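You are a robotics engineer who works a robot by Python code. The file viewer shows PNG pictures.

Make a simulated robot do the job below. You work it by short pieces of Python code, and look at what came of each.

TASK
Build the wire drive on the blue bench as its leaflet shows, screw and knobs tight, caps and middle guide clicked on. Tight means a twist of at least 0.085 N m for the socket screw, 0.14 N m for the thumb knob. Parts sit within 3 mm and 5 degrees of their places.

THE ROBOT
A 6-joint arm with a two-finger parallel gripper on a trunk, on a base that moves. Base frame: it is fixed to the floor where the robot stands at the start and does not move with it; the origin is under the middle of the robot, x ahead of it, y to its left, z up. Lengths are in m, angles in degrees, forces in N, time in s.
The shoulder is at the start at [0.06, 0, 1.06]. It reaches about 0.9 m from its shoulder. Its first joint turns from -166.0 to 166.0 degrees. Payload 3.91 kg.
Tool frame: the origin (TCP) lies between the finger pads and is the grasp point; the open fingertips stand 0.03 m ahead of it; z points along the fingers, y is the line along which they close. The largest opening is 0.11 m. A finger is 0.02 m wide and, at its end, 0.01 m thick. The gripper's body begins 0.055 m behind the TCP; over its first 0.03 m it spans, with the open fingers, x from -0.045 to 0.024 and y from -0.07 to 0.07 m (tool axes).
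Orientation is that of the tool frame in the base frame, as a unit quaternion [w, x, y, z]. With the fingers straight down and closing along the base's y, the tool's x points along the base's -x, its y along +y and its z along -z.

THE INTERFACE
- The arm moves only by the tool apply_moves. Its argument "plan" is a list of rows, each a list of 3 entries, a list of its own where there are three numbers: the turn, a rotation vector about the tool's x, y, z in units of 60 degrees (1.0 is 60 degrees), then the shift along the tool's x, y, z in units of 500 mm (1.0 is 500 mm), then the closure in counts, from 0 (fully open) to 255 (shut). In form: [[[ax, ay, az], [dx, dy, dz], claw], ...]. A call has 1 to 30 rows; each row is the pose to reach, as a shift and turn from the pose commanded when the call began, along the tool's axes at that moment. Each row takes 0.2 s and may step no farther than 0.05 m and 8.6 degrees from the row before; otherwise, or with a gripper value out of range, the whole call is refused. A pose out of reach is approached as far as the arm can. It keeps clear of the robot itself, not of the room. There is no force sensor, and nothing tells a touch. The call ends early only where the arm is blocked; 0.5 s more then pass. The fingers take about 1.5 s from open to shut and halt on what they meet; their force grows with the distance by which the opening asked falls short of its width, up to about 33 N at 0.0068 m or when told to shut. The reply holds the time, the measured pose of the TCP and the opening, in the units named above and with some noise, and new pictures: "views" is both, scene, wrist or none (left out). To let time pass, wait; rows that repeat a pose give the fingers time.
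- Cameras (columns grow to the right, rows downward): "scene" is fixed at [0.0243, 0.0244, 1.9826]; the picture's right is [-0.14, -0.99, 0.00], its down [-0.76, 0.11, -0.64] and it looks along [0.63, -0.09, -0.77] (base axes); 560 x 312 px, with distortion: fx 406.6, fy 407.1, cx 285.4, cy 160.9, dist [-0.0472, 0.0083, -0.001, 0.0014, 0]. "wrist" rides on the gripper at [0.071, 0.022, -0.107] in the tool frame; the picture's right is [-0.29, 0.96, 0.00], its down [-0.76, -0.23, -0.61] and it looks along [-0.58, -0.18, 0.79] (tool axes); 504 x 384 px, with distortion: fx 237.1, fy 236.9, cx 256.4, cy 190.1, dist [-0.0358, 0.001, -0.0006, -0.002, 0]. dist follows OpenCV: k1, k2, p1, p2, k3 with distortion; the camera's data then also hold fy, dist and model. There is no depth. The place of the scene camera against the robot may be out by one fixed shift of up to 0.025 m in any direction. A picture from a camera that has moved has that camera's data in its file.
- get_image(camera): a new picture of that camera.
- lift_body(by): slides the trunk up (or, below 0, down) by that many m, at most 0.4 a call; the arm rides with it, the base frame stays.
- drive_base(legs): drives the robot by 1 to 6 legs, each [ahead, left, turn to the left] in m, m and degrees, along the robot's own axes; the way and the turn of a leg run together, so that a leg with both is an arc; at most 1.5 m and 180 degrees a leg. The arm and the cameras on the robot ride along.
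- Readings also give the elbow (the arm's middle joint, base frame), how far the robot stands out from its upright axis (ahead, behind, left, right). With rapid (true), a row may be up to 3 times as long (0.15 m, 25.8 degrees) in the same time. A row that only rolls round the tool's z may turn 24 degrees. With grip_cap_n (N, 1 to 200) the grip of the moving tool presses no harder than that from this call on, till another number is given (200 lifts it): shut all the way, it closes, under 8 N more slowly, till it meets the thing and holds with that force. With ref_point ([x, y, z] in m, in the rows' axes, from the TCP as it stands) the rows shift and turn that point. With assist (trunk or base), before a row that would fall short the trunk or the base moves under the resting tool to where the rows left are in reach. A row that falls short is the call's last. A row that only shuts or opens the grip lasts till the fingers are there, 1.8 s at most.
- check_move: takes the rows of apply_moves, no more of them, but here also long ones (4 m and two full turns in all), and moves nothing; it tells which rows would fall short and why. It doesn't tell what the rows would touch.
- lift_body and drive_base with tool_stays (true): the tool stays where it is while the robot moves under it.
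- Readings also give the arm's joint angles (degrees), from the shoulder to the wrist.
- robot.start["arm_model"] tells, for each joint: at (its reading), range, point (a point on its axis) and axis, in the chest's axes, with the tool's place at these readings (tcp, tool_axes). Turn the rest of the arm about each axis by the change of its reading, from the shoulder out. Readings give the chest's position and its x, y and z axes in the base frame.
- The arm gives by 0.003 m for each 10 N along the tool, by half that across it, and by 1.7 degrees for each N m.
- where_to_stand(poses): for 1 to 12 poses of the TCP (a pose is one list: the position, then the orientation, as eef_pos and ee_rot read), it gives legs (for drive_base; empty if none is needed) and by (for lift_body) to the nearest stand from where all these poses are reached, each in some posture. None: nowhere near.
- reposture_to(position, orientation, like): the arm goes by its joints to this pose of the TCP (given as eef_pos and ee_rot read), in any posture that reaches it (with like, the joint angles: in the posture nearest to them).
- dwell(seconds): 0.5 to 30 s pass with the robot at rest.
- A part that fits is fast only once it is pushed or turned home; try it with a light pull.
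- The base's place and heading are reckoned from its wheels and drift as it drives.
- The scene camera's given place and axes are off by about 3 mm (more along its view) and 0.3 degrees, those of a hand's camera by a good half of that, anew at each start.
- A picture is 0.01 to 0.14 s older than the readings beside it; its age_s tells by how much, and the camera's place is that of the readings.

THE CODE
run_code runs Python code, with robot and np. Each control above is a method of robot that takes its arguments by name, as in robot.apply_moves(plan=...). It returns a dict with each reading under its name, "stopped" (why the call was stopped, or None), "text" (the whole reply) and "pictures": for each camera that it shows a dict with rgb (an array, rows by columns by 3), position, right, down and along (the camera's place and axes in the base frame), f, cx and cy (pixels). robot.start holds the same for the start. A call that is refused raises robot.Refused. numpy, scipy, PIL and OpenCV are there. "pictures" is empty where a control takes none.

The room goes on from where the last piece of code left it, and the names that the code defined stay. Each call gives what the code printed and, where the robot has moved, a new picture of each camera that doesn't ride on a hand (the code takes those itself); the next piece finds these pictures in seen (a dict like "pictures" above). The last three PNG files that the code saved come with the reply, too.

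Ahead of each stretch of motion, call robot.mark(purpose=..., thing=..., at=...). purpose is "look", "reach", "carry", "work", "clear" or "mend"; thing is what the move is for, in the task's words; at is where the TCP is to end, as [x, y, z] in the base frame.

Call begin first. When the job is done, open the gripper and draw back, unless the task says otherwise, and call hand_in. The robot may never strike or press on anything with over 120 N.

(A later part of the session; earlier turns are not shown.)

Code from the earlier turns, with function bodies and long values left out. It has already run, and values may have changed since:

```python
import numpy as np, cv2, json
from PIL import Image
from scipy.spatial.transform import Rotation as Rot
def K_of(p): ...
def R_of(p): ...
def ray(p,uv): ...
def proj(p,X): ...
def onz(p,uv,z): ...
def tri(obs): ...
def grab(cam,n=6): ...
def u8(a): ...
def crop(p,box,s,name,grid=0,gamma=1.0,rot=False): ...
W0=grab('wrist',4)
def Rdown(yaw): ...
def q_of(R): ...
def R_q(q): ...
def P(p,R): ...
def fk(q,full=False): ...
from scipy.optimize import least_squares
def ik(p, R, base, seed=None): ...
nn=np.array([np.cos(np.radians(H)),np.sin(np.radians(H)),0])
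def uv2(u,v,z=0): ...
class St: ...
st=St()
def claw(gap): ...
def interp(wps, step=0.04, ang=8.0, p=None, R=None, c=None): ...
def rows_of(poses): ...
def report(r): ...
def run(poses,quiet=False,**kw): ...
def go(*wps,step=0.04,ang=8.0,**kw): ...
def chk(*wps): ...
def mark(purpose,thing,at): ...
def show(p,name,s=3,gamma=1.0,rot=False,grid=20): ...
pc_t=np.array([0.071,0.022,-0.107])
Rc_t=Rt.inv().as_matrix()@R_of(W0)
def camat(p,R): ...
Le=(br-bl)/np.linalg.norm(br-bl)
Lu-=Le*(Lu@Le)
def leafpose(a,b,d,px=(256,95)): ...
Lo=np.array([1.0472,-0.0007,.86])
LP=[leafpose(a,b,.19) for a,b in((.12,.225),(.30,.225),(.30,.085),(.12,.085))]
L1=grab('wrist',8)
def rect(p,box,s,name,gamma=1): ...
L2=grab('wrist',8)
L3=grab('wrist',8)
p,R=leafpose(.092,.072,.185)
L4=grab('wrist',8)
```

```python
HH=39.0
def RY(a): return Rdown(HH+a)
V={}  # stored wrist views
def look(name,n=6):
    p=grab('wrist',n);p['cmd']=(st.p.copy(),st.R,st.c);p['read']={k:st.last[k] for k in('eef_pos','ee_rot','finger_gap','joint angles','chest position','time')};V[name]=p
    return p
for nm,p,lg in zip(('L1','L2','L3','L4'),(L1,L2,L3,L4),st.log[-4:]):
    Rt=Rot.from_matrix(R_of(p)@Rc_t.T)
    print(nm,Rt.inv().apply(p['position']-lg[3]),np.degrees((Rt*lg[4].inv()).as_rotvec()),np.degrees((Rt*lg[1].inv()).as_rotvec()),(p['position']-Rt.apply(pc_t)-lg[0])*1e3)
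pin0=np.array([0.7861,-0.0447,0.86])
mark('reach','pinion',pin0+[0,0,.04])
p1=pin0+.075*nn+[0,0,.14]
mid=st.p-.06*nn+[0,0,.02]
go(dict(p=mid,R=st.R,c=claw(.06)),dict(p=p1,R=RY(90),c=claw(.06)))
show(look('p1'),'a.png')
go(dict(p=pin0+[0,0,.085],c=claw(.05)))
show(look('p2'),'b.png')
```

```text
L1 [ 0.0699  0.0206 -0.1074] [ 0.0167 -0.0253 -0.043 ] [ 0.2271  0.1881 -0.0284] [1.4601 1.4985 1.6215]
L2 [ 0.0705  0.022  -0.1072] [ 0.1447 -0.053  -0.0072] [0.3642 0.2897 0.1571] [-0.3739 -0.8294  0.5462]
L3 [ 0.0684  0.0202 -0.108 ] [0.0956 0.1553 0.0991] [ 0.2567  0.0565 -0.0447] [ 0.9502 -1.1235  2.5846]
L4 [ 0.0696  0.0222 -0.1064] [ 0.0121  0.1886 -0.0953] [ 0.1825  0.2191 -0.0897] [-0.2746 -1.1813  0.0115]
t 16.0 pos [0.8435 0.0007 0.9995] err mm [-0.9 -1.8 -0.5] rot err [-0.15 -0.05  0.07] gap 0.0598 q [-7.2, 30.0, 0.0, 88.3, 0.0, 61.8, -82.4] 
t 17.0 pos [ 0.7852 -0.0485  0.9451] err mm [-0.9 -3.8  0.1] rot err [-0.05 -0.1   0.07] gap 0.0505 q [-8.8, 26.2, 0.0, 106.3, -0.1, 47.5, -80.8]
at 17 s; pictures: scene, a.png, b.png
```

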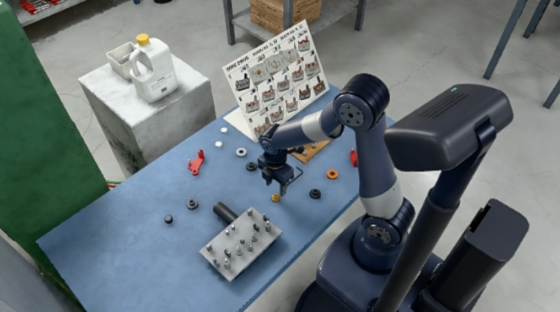

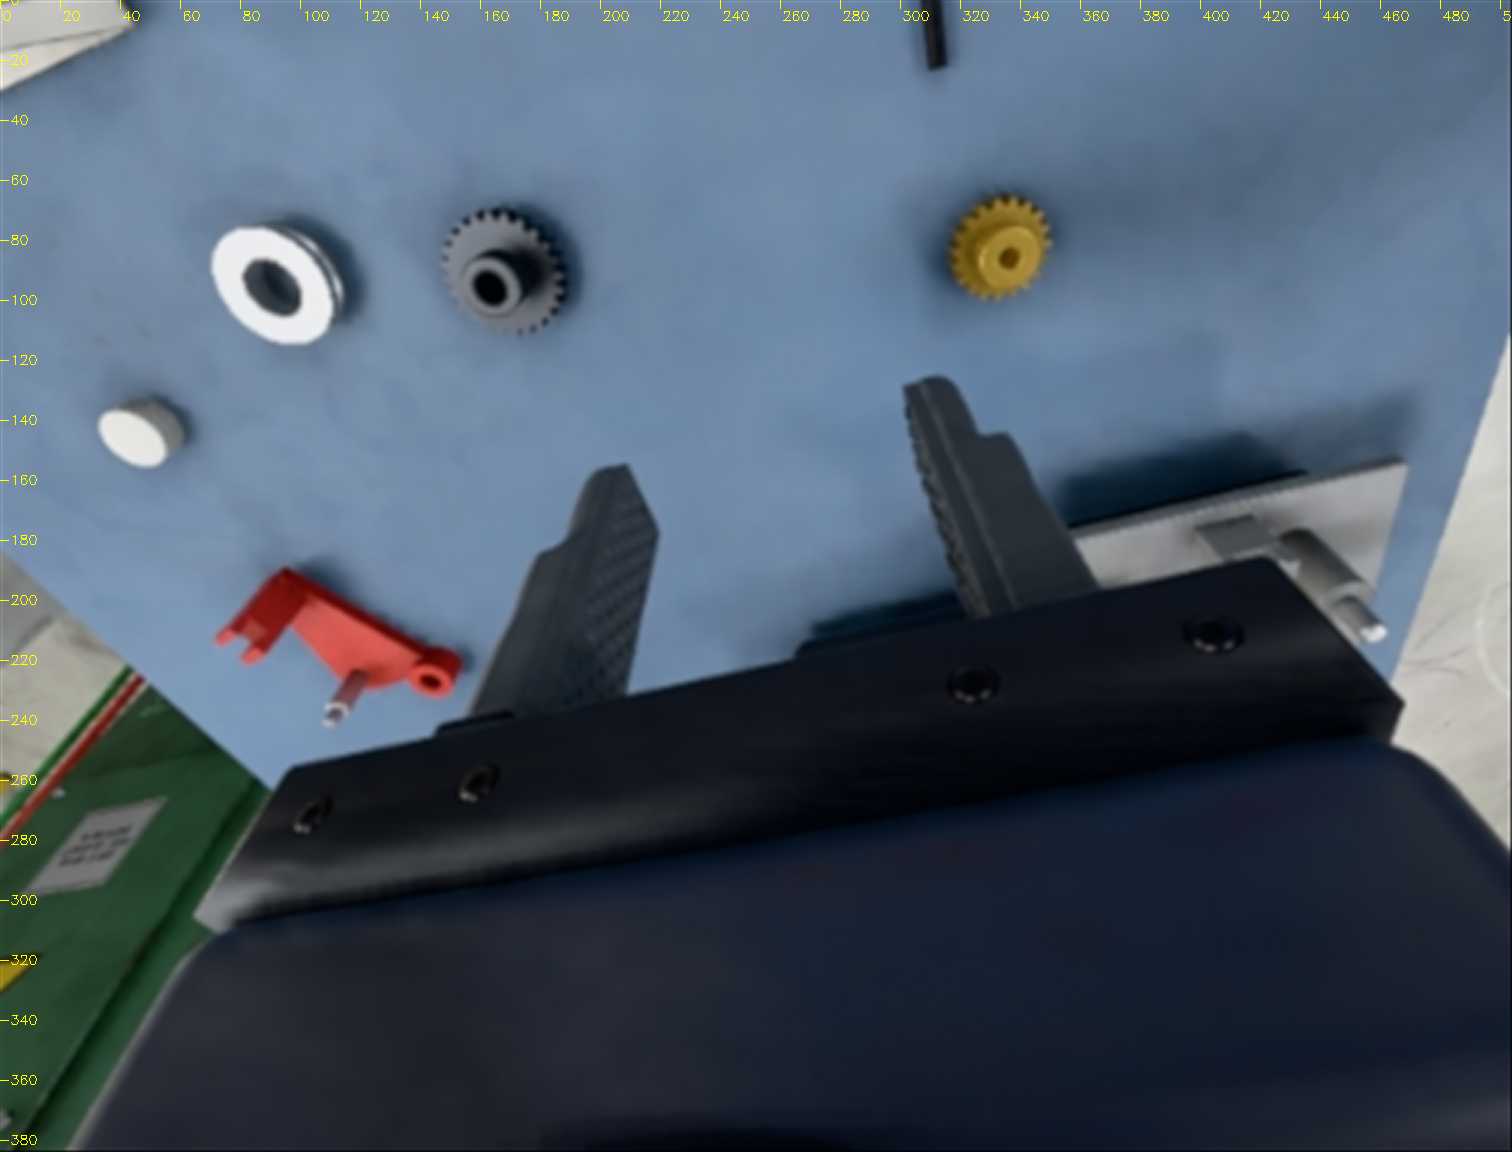

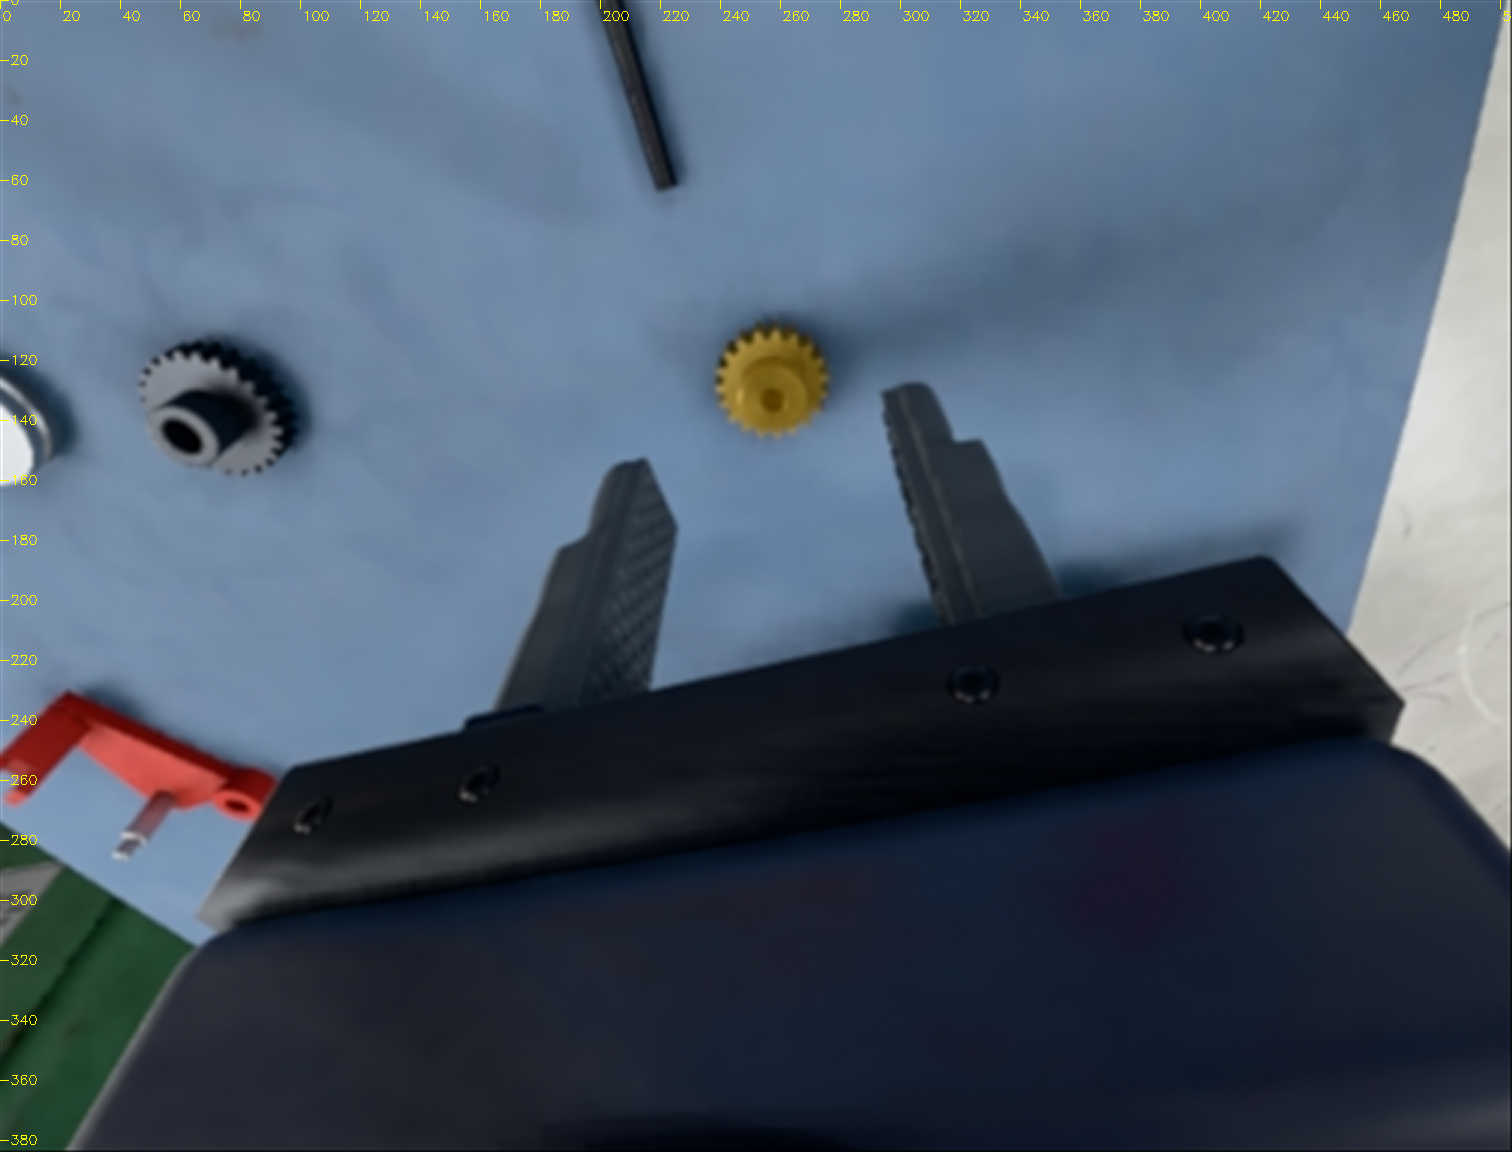

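```python
def toolpose(p):
    Rt=Rot.from_matrix(R_of(p)@Rc_t.T);return p['position']-Rt.apply(pc_t),Rt
for k,p in V.items():
    t,Rt=toolpose(p);print(k,'cam-cmd',(t-p['cmd'][0])*1e3,'eef-cmd',(np.array(p['read']['eef_pos'])-p['cmd'][0])*1e3,np.degrees((Rt*p['cmd'][1].inv()).as_rotvec()),p['read']['chest position'])
def sheet(items,name,cols=None):
    h=max(i.shape[0] for i in items);w=max(i.shape[1] for i in items);cols=cols or len(items);rws=-(-len(items)//cols)
    o=np.zeros((h*rws,w*cols,3),np.uint8)
    for n,i in enumerate(items): o[n//cols*h:n//cols*h+i.shape[0],n%cols*w:n%cols*w+i.shape[1]]=i
    Image.fromarray(o).save(name)
def cc(p,c,r,s,gamma=1,grid=10): return crop(p,(int(c[0]-r),int(c[1]-r),int(c[0]+r),int(c[1]+r)),s,None,grid,gamma)
sheet([cc(V['p1'],(333,83),28,12),cc(V['p2'],(257,127),28,12),cc(V['p1'],(168,91),28,12,.7),cc(V['p2'],(73,136),28,12,.7)],'a.png',2)
crop(V['p2'],(150,110,370,250),7,'b.png',10,.7);
```

```text
p1 cam-cmd [ 0.774  -0.9462  0.4667] eef-cmd [-0.8859 -1.799  -0.5   ] [-0.1323  0.0533  0.0465] [0.4984, -0.3559, 1.061]
p2 cam-cmd [ 0.5291 -2.9643  0.9506] eef-cmd [-0.9 -3.8  0.1] [-0.1014 -0.0572 -0.0056] [0.4982, -0.3561, 1.0611]
at 17 s; pictures: a.png, b.png
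```

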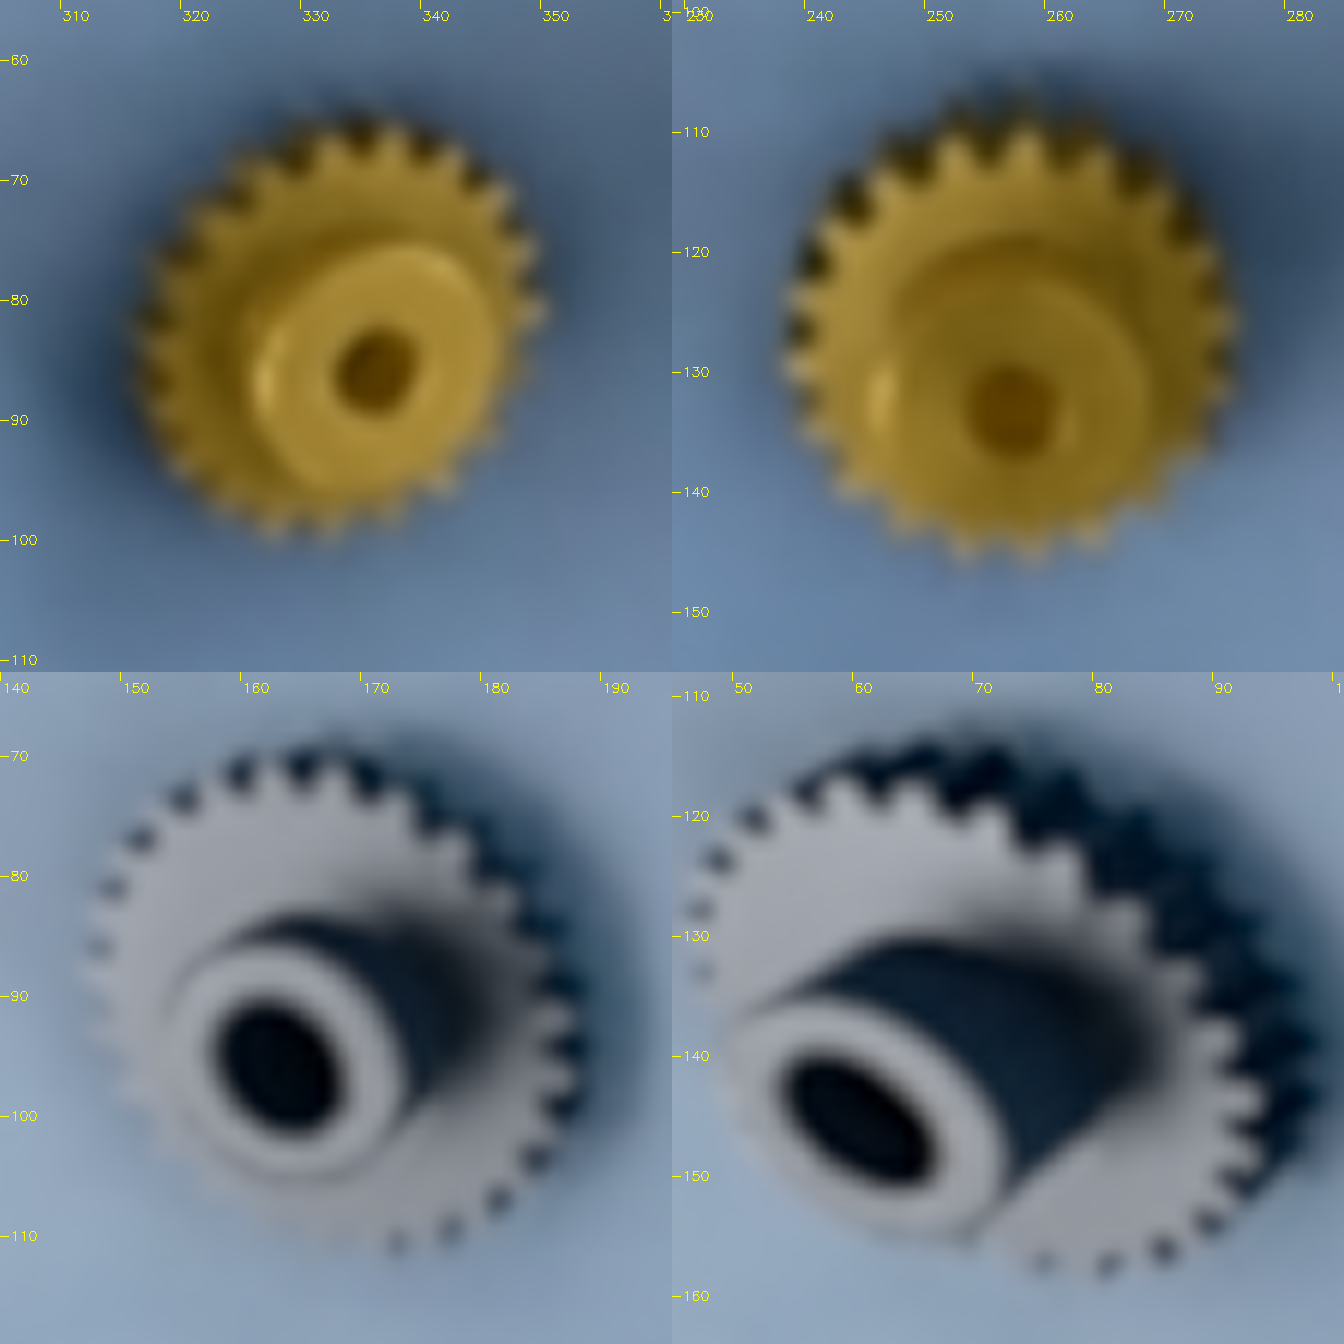

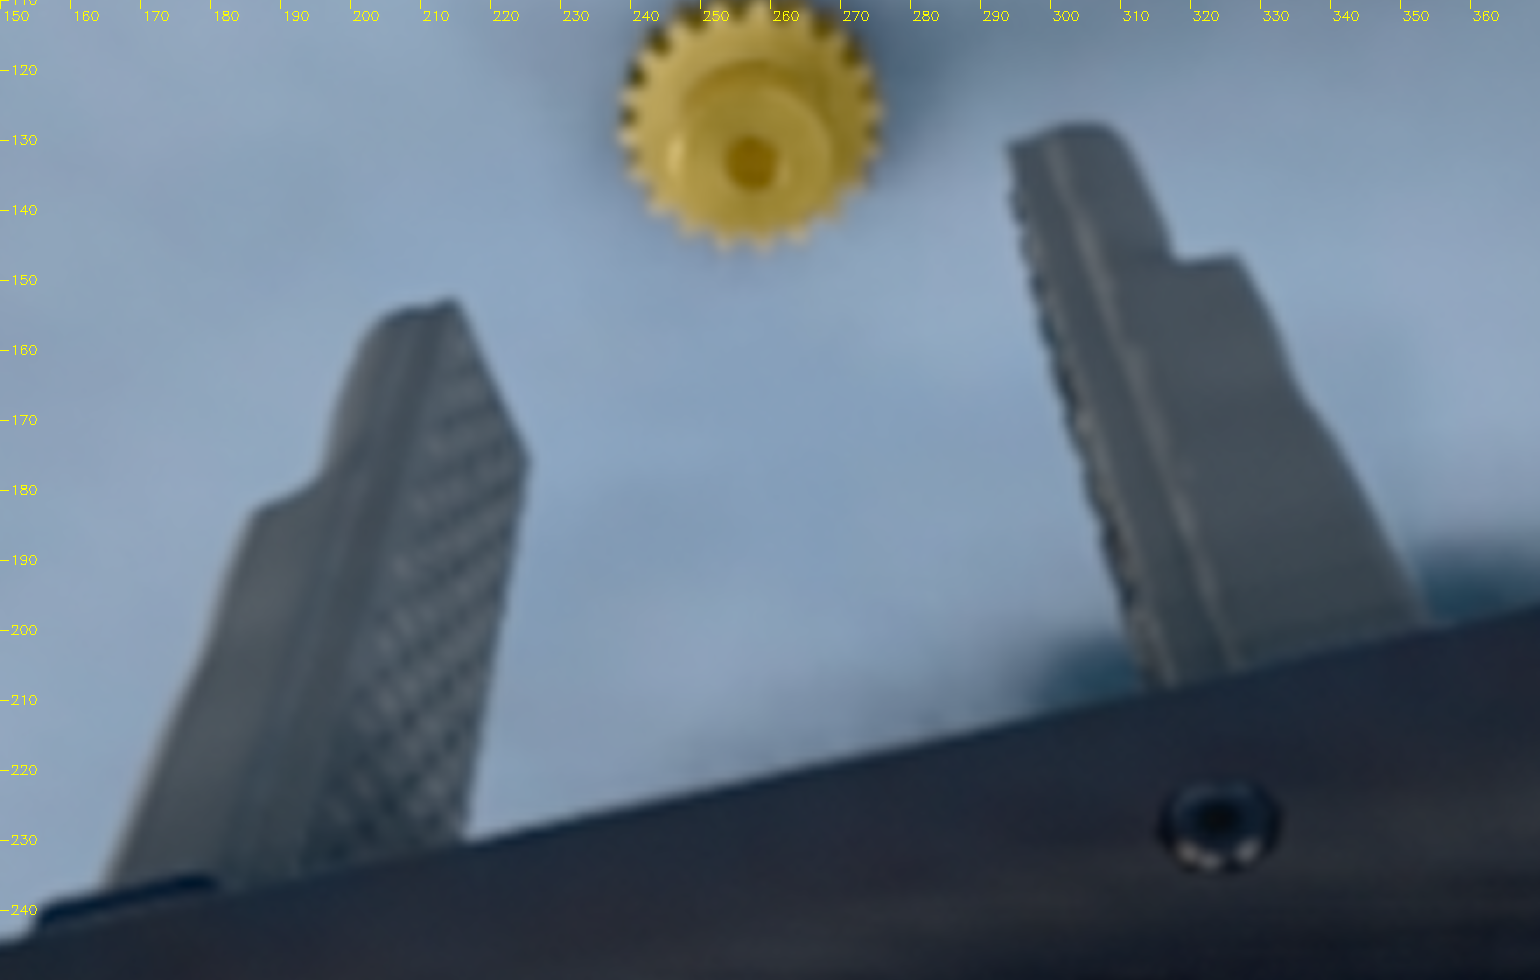

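```python
def camtool():
    q=dict(W0);q['position']=pc_t.copy();q['right'],q['down'],q['along']=Rc_t.T;return q
CT=camtool()
for g,obs in((.05004,[(214.8,152.3),(225.7,175.6),(293.7,130.5)]),(.11,[(174.7,164.7),(187.5,186),(343,117.5)])):
    X=np.array([[.01,-g/2,.03],[-.01,-g/2,.03],[.01,g/2,.03]])
    print(proj(CT,X)-np.array(obs));print(onz(CT,obs,.03)*1e3)
F={'pin':((336.3,85.8),(257.4,133.2)),'gear':((163.3,95.8),(60.7,145.2)),'key':((312,23),(222,62)),'armhole':((143.5,227),(79,268))}
for mode in('read','cmd'):
    cs=[V[k] if mode=='read' else camat(*V[k]['cmd'][:2]) for k in('p1','p2')]
    for k,o in F.items(): print(mode,k,tri(list(zip(cs,o))))
r=robot.get_image(camera='wrist');print(r['pictures']['wrist']['position'],V['p2']['position'])
```

```text
[[-0.7945 -2.8387]
 [-0.381  -1.3604]
 [-3.4455 -2.2306]]
[[  7.9446 -25.3317  30.    ]
 [-11.1369 -25.1802  30.    ]
 [  7.9855  26.7462  30.    ]]
[[-2.1973 -3.5532]
 [-1.2723 -1.6869]
 [-3.0183 -2.8554]]
[[  7.0891 -54.938   30.    ]
 [-11.626  -54.8125  30.    ]
 [  7.7375  56.5834  30.    ]]
read pin (array([ 0.7841, -0.0449,  0.8778]), [array([-0.1, -0.3]), array([0.2, 0.3])])
read gear (array([0.9291, 0.0232, 0.881 ]), [array([-0.2, -0.4]), array([0.3, 0.4])])
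read key (array([ 0.8259, -0.0795,  0.8612]), [array([-0.1, -0.6]), array([0.3, 0.7])])
read armhole (array([0.9289, 0.2201, 0.8727]), [array([-0.3, -0.4]), array([0.3, 0.4])])
cmd pin (array([ 0.7845, -0.0438,  0.881 ]), [array([0.1, 0.1]), array([-0.1, -0.1])])
cmd gear (array([0.9277, 0.0244, 0.8817]), [array([0.2, 0.3]), array([-0.2, -0.3])])
cmd key (array([ 0.8254, -0.0776,  0.8642]), [array([0. , 0.2]), array([-0.1, -0.2])])
cmd armhole (array([0.9283, 0.2222, 0.8724]), [array([-0.1, -0.2]), array([0.2, 0.2])])
[ 0.8141 -0.1165  1.0531] [ 0.8141 -0.1165  1.0531]
at 17 s; pictures: none, as the robot has not moved
```

```python
from scipy.ndimage import map_coordinates,gaussian_filter
def sample(im,uv):
    return np.stack([map_coordinates(im[...,c],[uv[...,1],uv[...,0]],order=3,mode='nearest',prefilter=False) for c in range(3)],-1)
def prep(p):
    if 'pre' not in p:
        from scipy.ndimage import spline_filter
        im=255*(np.clip(p['rgb'],0,255)/255)**1.0
        p['pre']=np.stack([spline_filter(im[...,c].astype(float),3) for c in range(3)],-1)
    return p['pre']
def circ(x,y,z,r,a0=0,a1=360,n=48):
    a=np.radians(np.linspace(a0,a1,n));return np.c_[x+r*np.cos(a),y+r*np.sin(a),np.full(n,z)]
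def seg(a,b,n=10): return np.linspace(np.array(a,float),np.array(b,float),n)
def azim(p,x,y): return np.degrees(np.arctan2(p['position'][1]-y,p['position'][0]-x))
def sil(p,x,y,z0,z1,r,side,n=8):
    d=np.hypot(p['position'][0]-x,p['position'][1]-y);a=np.radians(azim(p,x,y))+side*np.arccos(min(r/d,1))
    return seg([x+r*np.cos(a),y+r*np.sin(a),z0],[x+r*np.cos(a),y+r*np.sin(a),z1],n)
def edges(p,uv,w,W=None,pol=0):
    t=np.gradient(uv,axis=0);t/=np.linalg.norm(t,axis=1)[:,None]+1e-12;n=np.c_[t[:,1],-t[:,0]]
    s=np.arange(-w-.5,w+.51,.125);G=uv[:,None]+s[None,:,None]*n[:,None]
    I=sample(prep(p),G)
    D=I[:,8:]-I[:,:-8];ss=s[4:-4]
    if W is None: g=np.linalg.norm(D,axis=2)
    else:
        g=D@np.array(W,float);g=np.abs(g) if pol==0 else pol*g
    k=g.argmax(1);ok=(k>0)&(k<len(ss)-1);kk=np.clip(k,1,len(ss)-2);i=np.arange(len(k))
    a,b,c=g[i,kk-1],g[i,kk],g[i,kk+1];o=ss[kk]+.125*np.clip(.5*(a-c)/(a-2*b+c-1e-9),-1,1)
    ok&=(uv[:,0]>1)&(uv[:,0]<p['rgb'].shape[1]-2)&(uv[:,1]>1)&(uv[:,1]<p['rgb'].shape[0]-2)
    return uv+o[:,None]*n,n,np.where(ok,b,0)
def efit(model,x0,ws=(2.5,1.5,1.2),prior=None,gmin=6,fs=.3,verbose=True):
    # model(x)->list of (cam, pts3d, opts)
    x=np.array(x0,float)
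    for w in ws:
        E=[]
        for it in model(x):
            p,X=it[:2];o=it[2] if len(it)>2 else {}
            uv=proj(p,X);e,n,g=edges(p,uv,w,o.get('W'),o.get('pol',0));wt=np.where(g>gmin,np.minimum(g/25,1),0)*o.get('wt',1)
            if 'mask' in o: wt=wt*o['mask'](uv)
            E.append((e,n,wt))
        def f(x):
            r=[((proj(it[0],it[1])-e)*n).sum(1)*wt for it,(e,n,wt) in zip(model(x),E)]
            if prior is not None: r.append(np.atleast_1d(prior(x)))
            return np.concatenate(r)
        s=least_squares(f,x,loss='soft_l1',f_scale=fs,x_scale='jac');x=s.x
    r=f(x)
    if verbose: print('rms',round(float(np.sqrt(np.mean(r[r!=0]**2))),3),'n',int((r!=0).sum()))
    efit.E=E;efit.J=s.jac
    return x
def over(p,curves,c,r,s,gamma=1,col=(255,0,255),grid=10):
    rx,ry=(r,r) if np.isscalar(r) else r
    x0,y0=int(c[0]-rx),int(c[1]-ry)
    o=np.ascontiguousarray(crop(p,(x0,y0,int(c[0]+rx),int(c[1]+ry)),s,None,grid,gamma))
    for X in curves:
        uv=(np.atleast_2d(proj(p,X))-[x0,y0])*s
        for q in uv:
            if abs(q).max()<1e4: cv2.circle(o,(int(round(q[0]*16)),int(round(q[1]*16))),20,col,-1,cv2.LINE_AA,4)
    return o
G0=np.array([-.0018,.0008,0])   # true grasp axis as seen by the nominal camera model
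pin=np.array([.7841,-.0449])
t,Rt=toolpose(V['p2']);err=t-st.p
tg=np.r_[pin,.914]-RY(90).apply(G0)-err*[1,1,0]*.7;print(tg,err)
go(dict(p=tg,c=claw(.032)))
p=look('p3');Image.fromarray(cc(p,(257,150),60,10)).save('a.png')
t,Rt=toolpose(p);print((t-st.p)*1e3)
```

```text
[ 0.7855 -0.0437  0.914 ] [ 0.0005 -0.003   0.001 ]
t 17.8 pos [ 0.7853 -0.0454  0.9146] err mm [-0.2 -1.7  0.6] rot err [-0.2  -0.16  0.07] gap 0.0315 q [-9.1, 30.6, 0.0, 106.9, -0.2, 42.5, -80.4] 
[ 1.8323 -0.3151  0.8677]
at 18 s; pictures: scene, a.png
```

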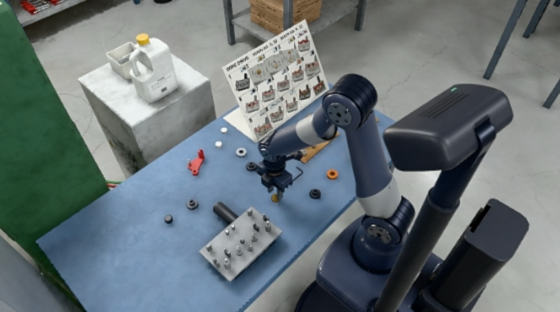

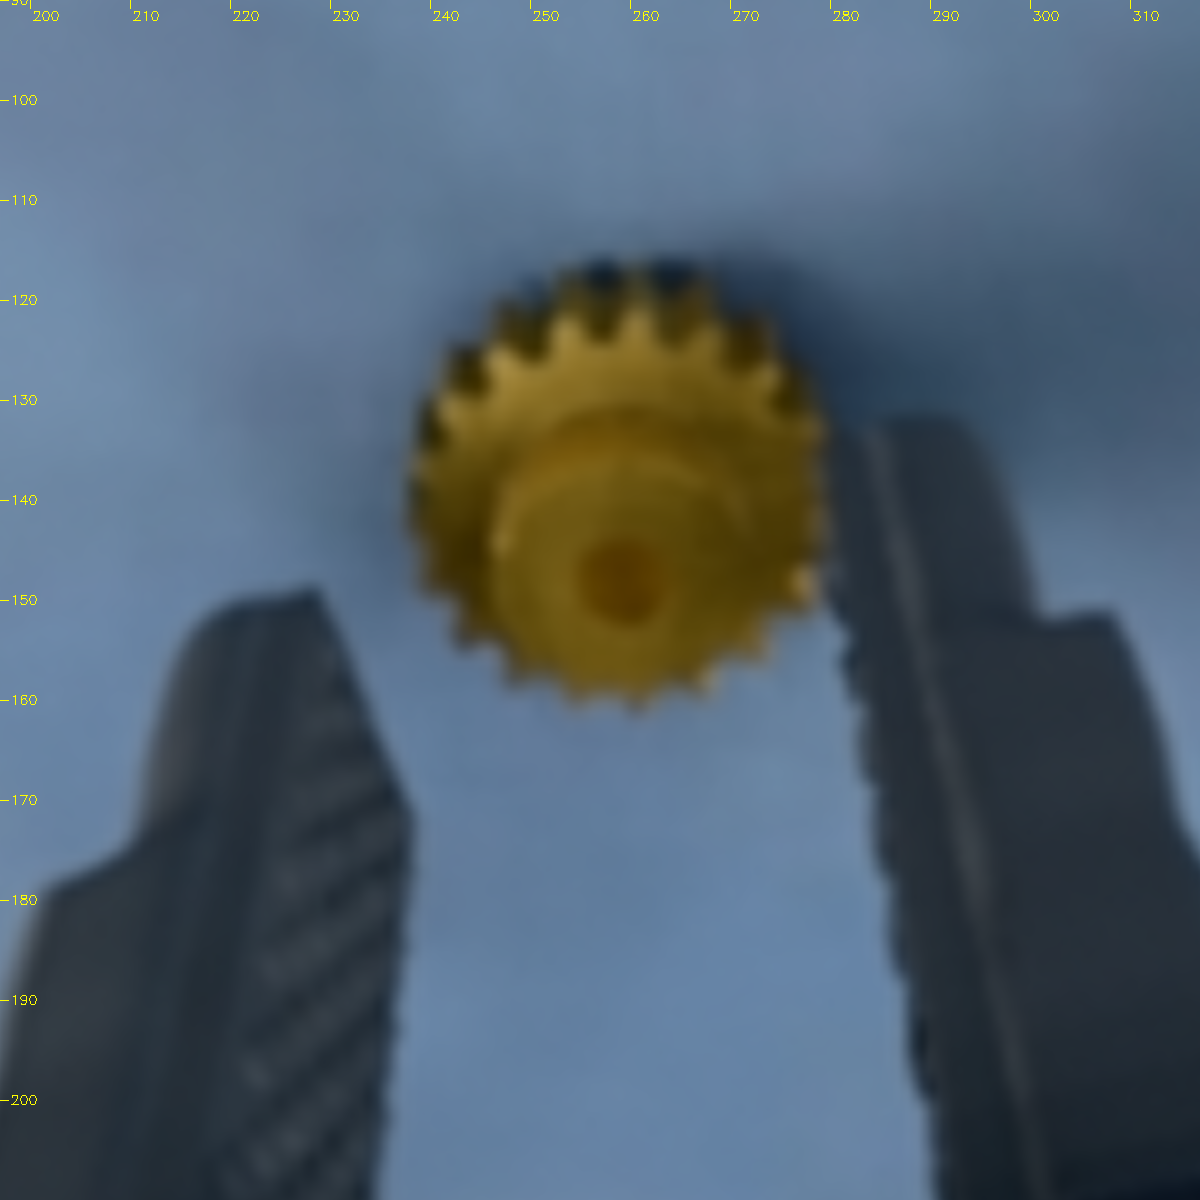

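```python
ks=('p1','p2','p3')
for mode in('read','cmd'):
    cs=[V[k] if mode=='read' else camat(*V[k]['cmd'][:2]) for k in ks]
    print(mode,tri(list(zip(cs,[(336.3,85.8),(257.4,133.2),(259.2,148.4)]))))
# per-view centre, shared radii, for a given hub-top height
def m(x):
    out=[]
    for i,k in enumerate(ks):
        p=V[k];cx,cy=x[5+2*i:7+2*i];az=azim(p,cx,cy)
        out+=[(p,circ(cx,cy,.880,x[0])),(p,circ(cx,cy,.880,x[1],az-80,az+80,24)),(p,circ(cx,cy,x[2],x[1],az-50,az+50,16)),(p,circ(cx,cy,x[2],x[3],az+100,az+260,60))]
    return out
c0=[onz(V[k],uv,.88)[:2] for k,uv in zip(ks,[(336.3,85.8),(257.4,133.2),(259.2,148.4)])]
x=efit(m,np.r_[.003,.009,.872,.0145,0,np.ravel(c0)],gmin=3,prior=lambda x:x[4]);print(x*1e3)
sheet([over(V[k],[it[1] for it in m(x)[4*i:4*i+4]]+[circ(*x[5+2*i:7+2*i],.863,.0153,azim(V[k],*pin)-60,azim(V[k],*pin)+60,20)],proj(V[k],np.r_[pin,.872]),28,10) for i,k in enumerate(ks)],'a.png')
t,Rt=toolpose(V['p3']);print(Rt.inv().apply(np.r_[x[9:11],.88]-t)*1e3)
```

```text
read (array([ 0.7846, -0.0451,  0.8786]), [array([-0.3, -0.4]), array([-0.3,  0.3]), array([0.8, 0.2])])
cmd (array([ 0.7835, -0.0435,  0.8778]), [array([-0.2,  0. ]), array([ 0.9, -1. ]), array([-0.9,  1.2])])
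rms 0.395 n 387
[  3.1004   8.9621 871.5606  13.4835   0.     784.5667 -44.78   784.7236 -45.9357 785.5121 -45.8182]
[ 0.1196  2.408  34.8766]
at 18 s; pictures: a.png
```

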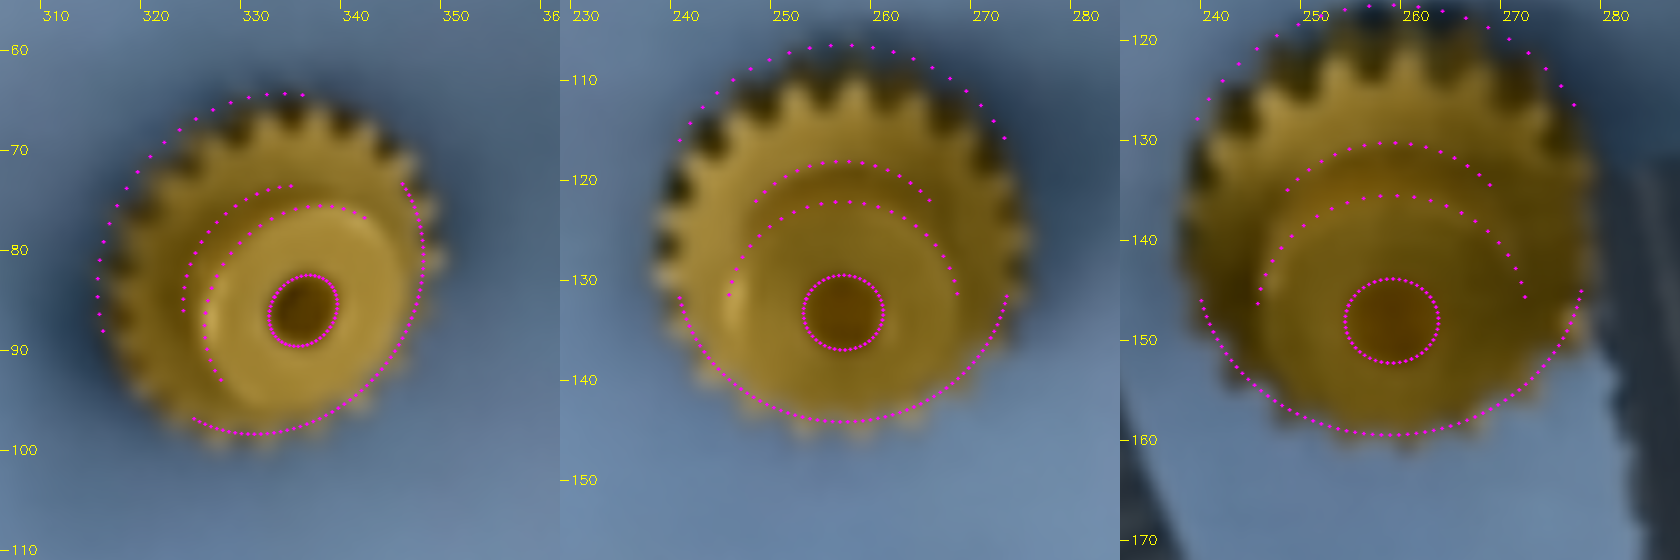

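```python
tg=st.p+st.R.apply([.0012,.0014,.0123])
go(dict(p=tg))
a=look('p4')
go(dict(c=255),grip_cap_n=18)
b=look('p5')
sheet([cc(a,(257,150),40,10,.8),cc(b,(257,150),40,10,.8)],'a.png')
for p in(a,b):
    t,Rt=toolpose(p);print((t-st.p)*1e3)
```

```text
t 18.5 pos [ 0.7856 -0.0472  0.9034] err mm [ 0.4 -1.7  1.7] rot err [-0.2  -0.16  0.07] gap 0.0315 q [-8.9, 32.2, 0.0, 107.6, -0.2, 40.2, -80.6] 
t 19.7 pos [ 0.7856 -0.0471  0.9039] err mm [ 0.4 -1.6  2.2] rot err [-0.05 -0.1   0.07] gap 0.0171 q [-8.9, 32.1, 0.0, 107.7, 0.0, 40.2, -80.7] 
[ 2.4979 -0.9001  1.4982]
[ 0.9331 -0.799   2.811 ]
at 20 s; pictures: scene, a.png
```

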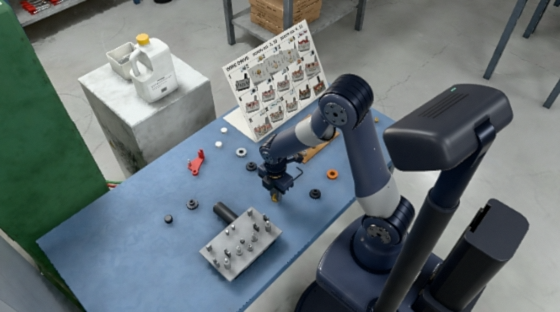

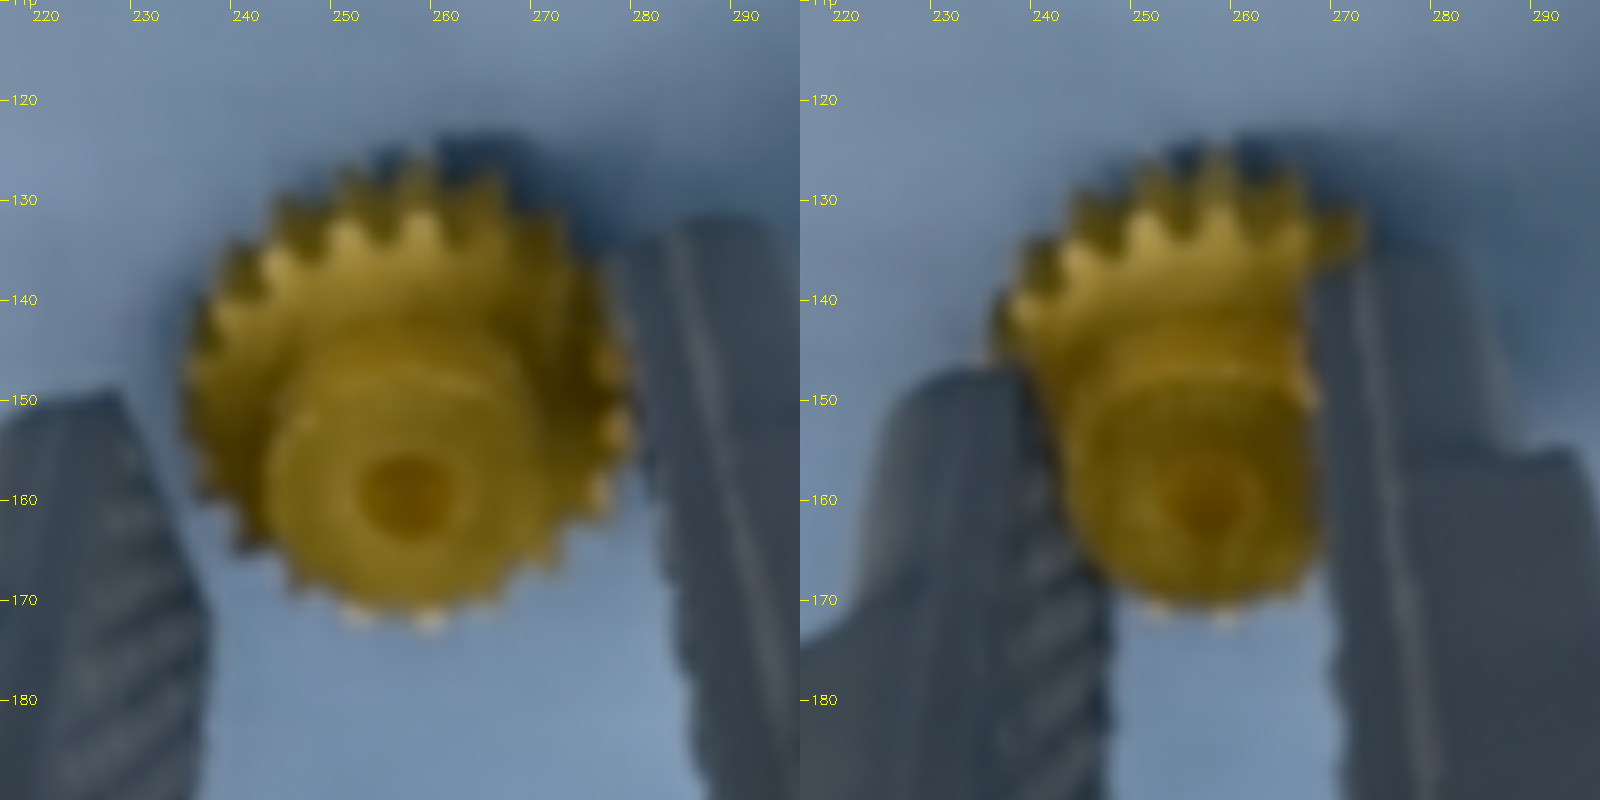

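```python
PC=np.array([.6105,.0778,.92]);PH=39.5
def pl(X,Y,Z=0):
    a=np.radians(PH);return PC+np.array([np.sin(a),-np.cos(a),0])*X+np.array([np.cos(a),np.sin(a),0])*Y+np.array([0,0,Z])
mark('carry','pinion',pl(0,-.036,.048))
go(dict(p=st.p+[0,0,.03]),dict(p=pl(.16,.04,.10)),dict(p=pl(.06,0,.16)))
show(look('a1'),'a.png')
go(dict(p=pl(0,-.036,.135)))
show(look('a2'),'b.png')
```

```text
t 21.8 pos [0.6476 0.0296 1.0791] err mm [-1.1 -1.9 -0.9] rot err [ 0.1  -0.05 -0.03] gap 0.0171 q [-34.0, 13.3, 0.0, 95.4, 0.0, 71.2, -55.6] 
t 23.1 pos [0.5823 0.0538 1.0529] err mm [-0.4 -1.1 -2.1] rot err [-0.05 -0.1   0.07] gap 0.0171 q [-44.8, 16.7, 0.0, 96.0, -0.1, 67.2, -44.8]
at 23 s; pictures: scene, a.png, b.png
```

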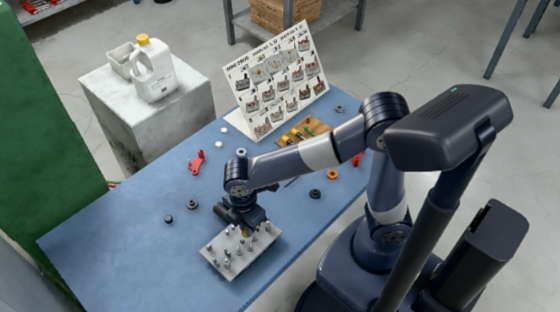

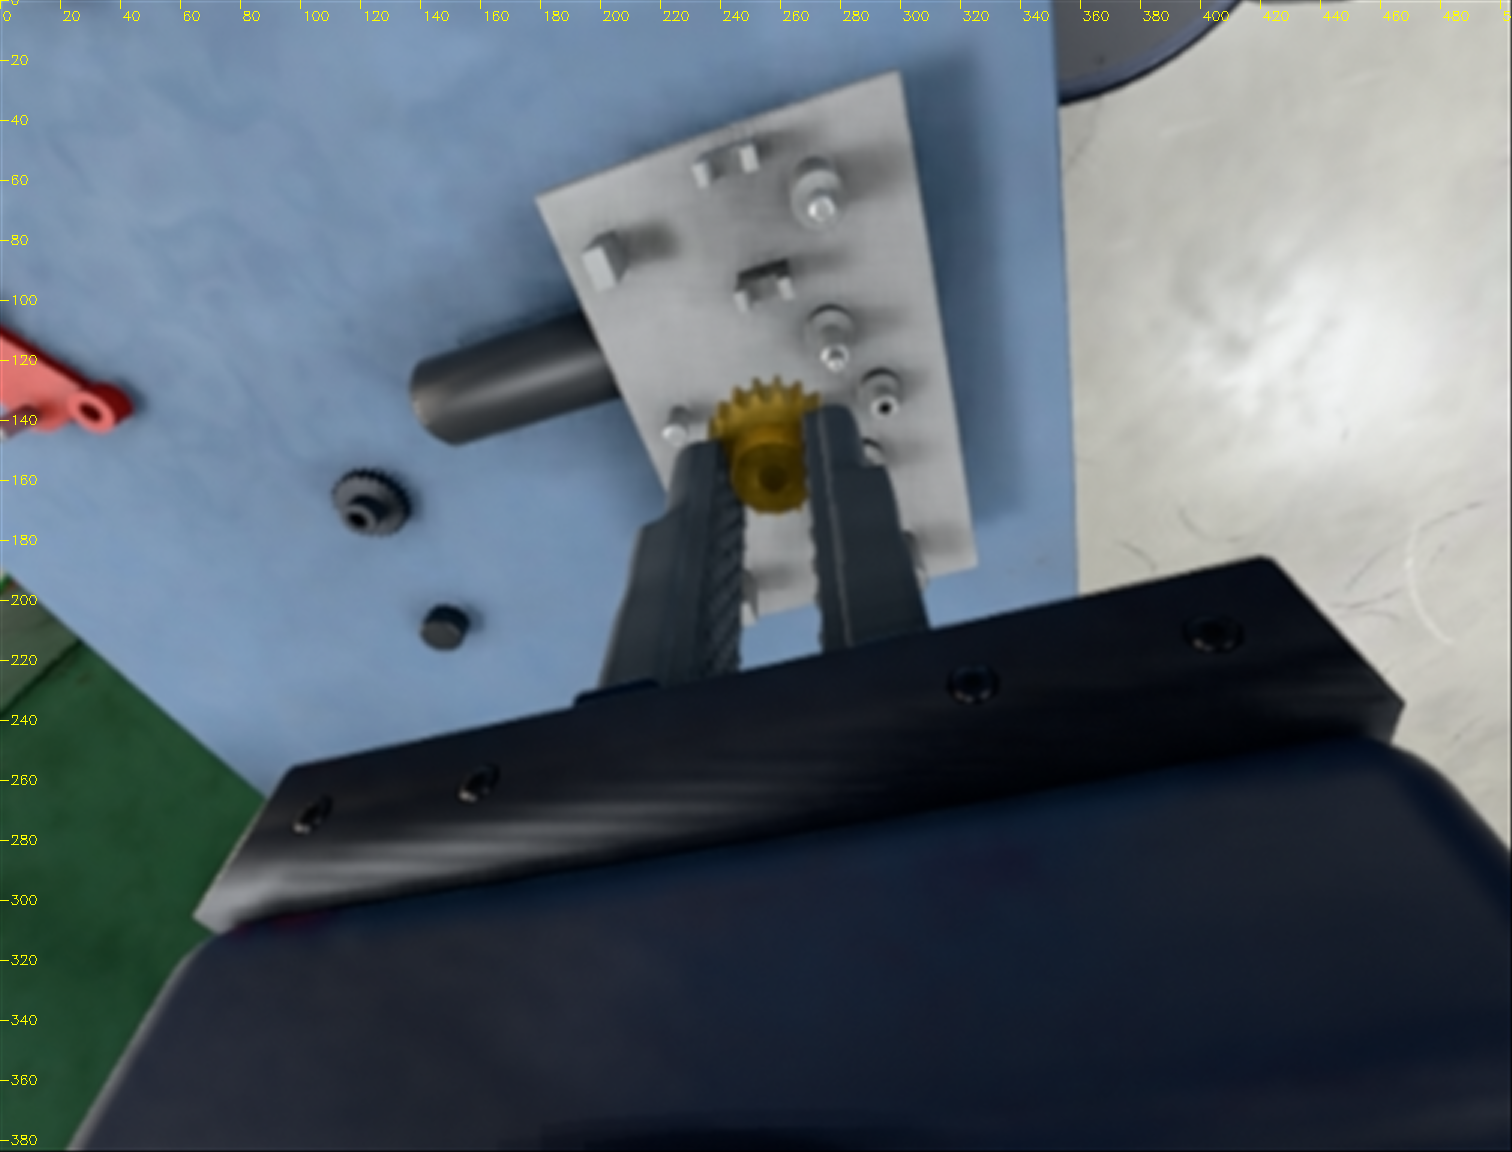

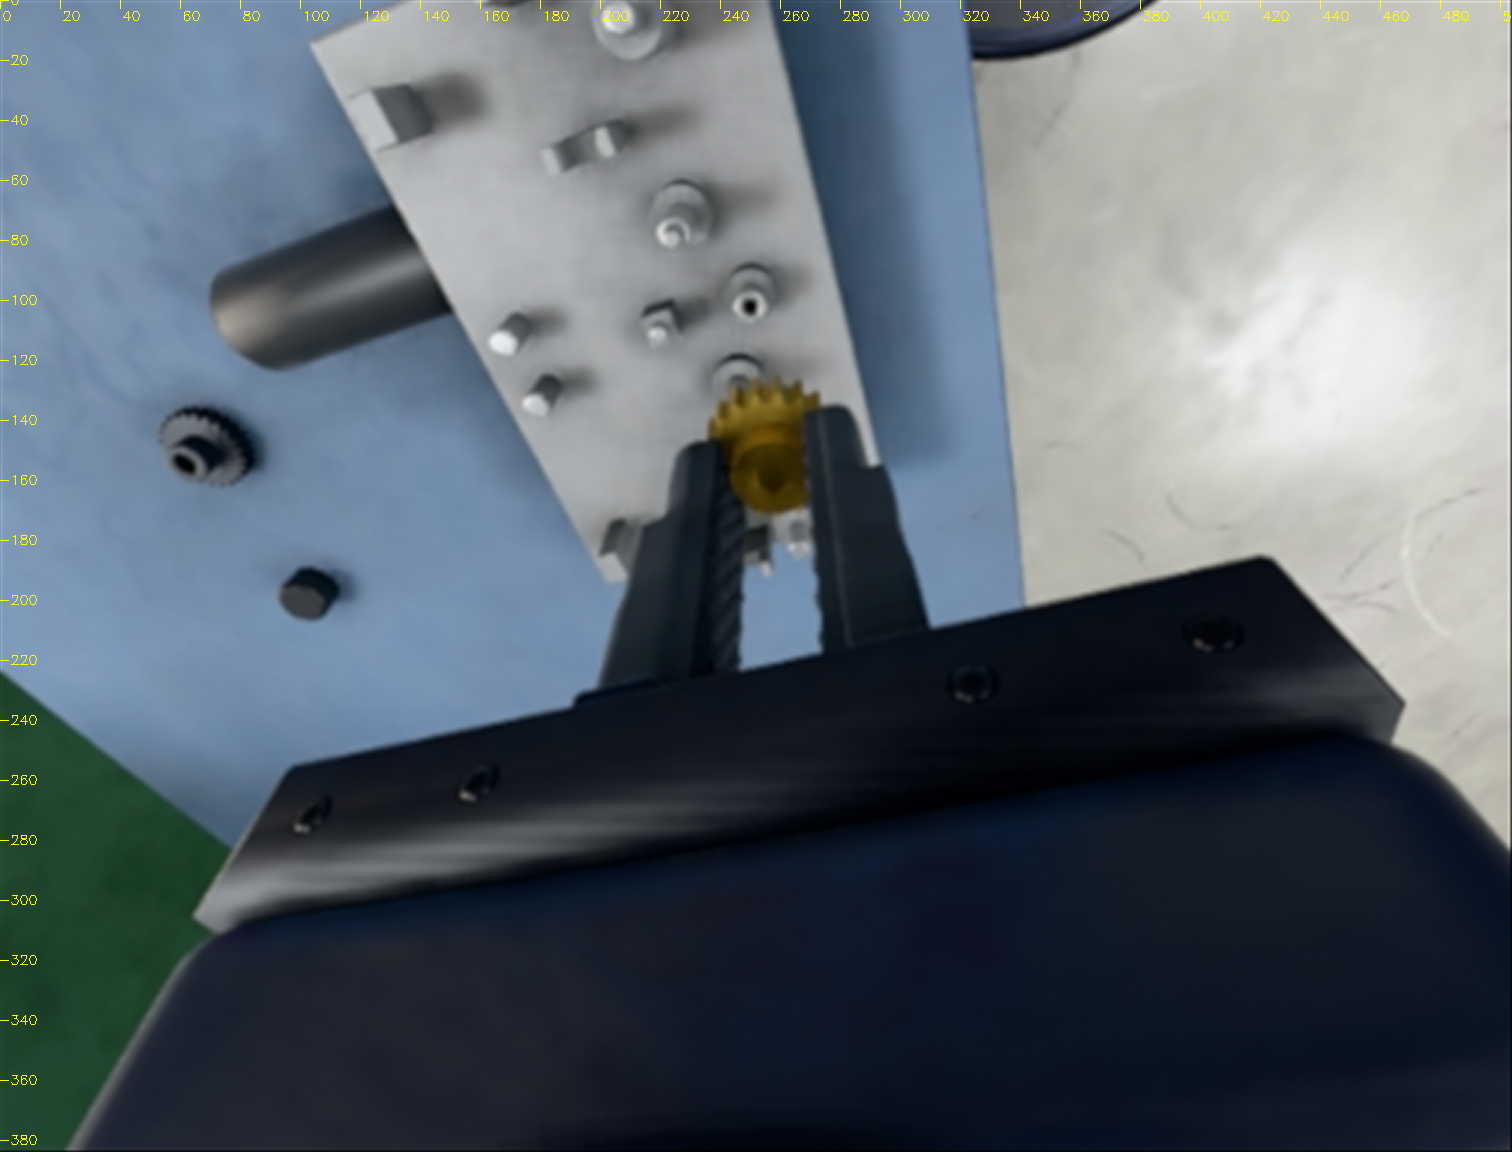

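```python
def zoom(p,box,s,name,lo=None,hi=None,grid=10):
    q=dict(p);x0,y0,x1,y1=box
    sub=p['rgb'][max(y0,0):y1,max(x0,0):x1]
    lo=np.percentile(sub,1) if lo is None else lo;hi=np.percentile(sub,99.9) if hi is None else hi
    q['rgb']=(p['rgb']-lo)/(hi-lo)*255
    return crop(q,box,s,name,grid)
zoom(V['a1'],(170,15,330,160),9,'a.png',60,250);zoom(V['a2'],(100,0,290,145),8,'b.png',60,250);
```

```text
at 23 s; pictures: a.png, b.png
```

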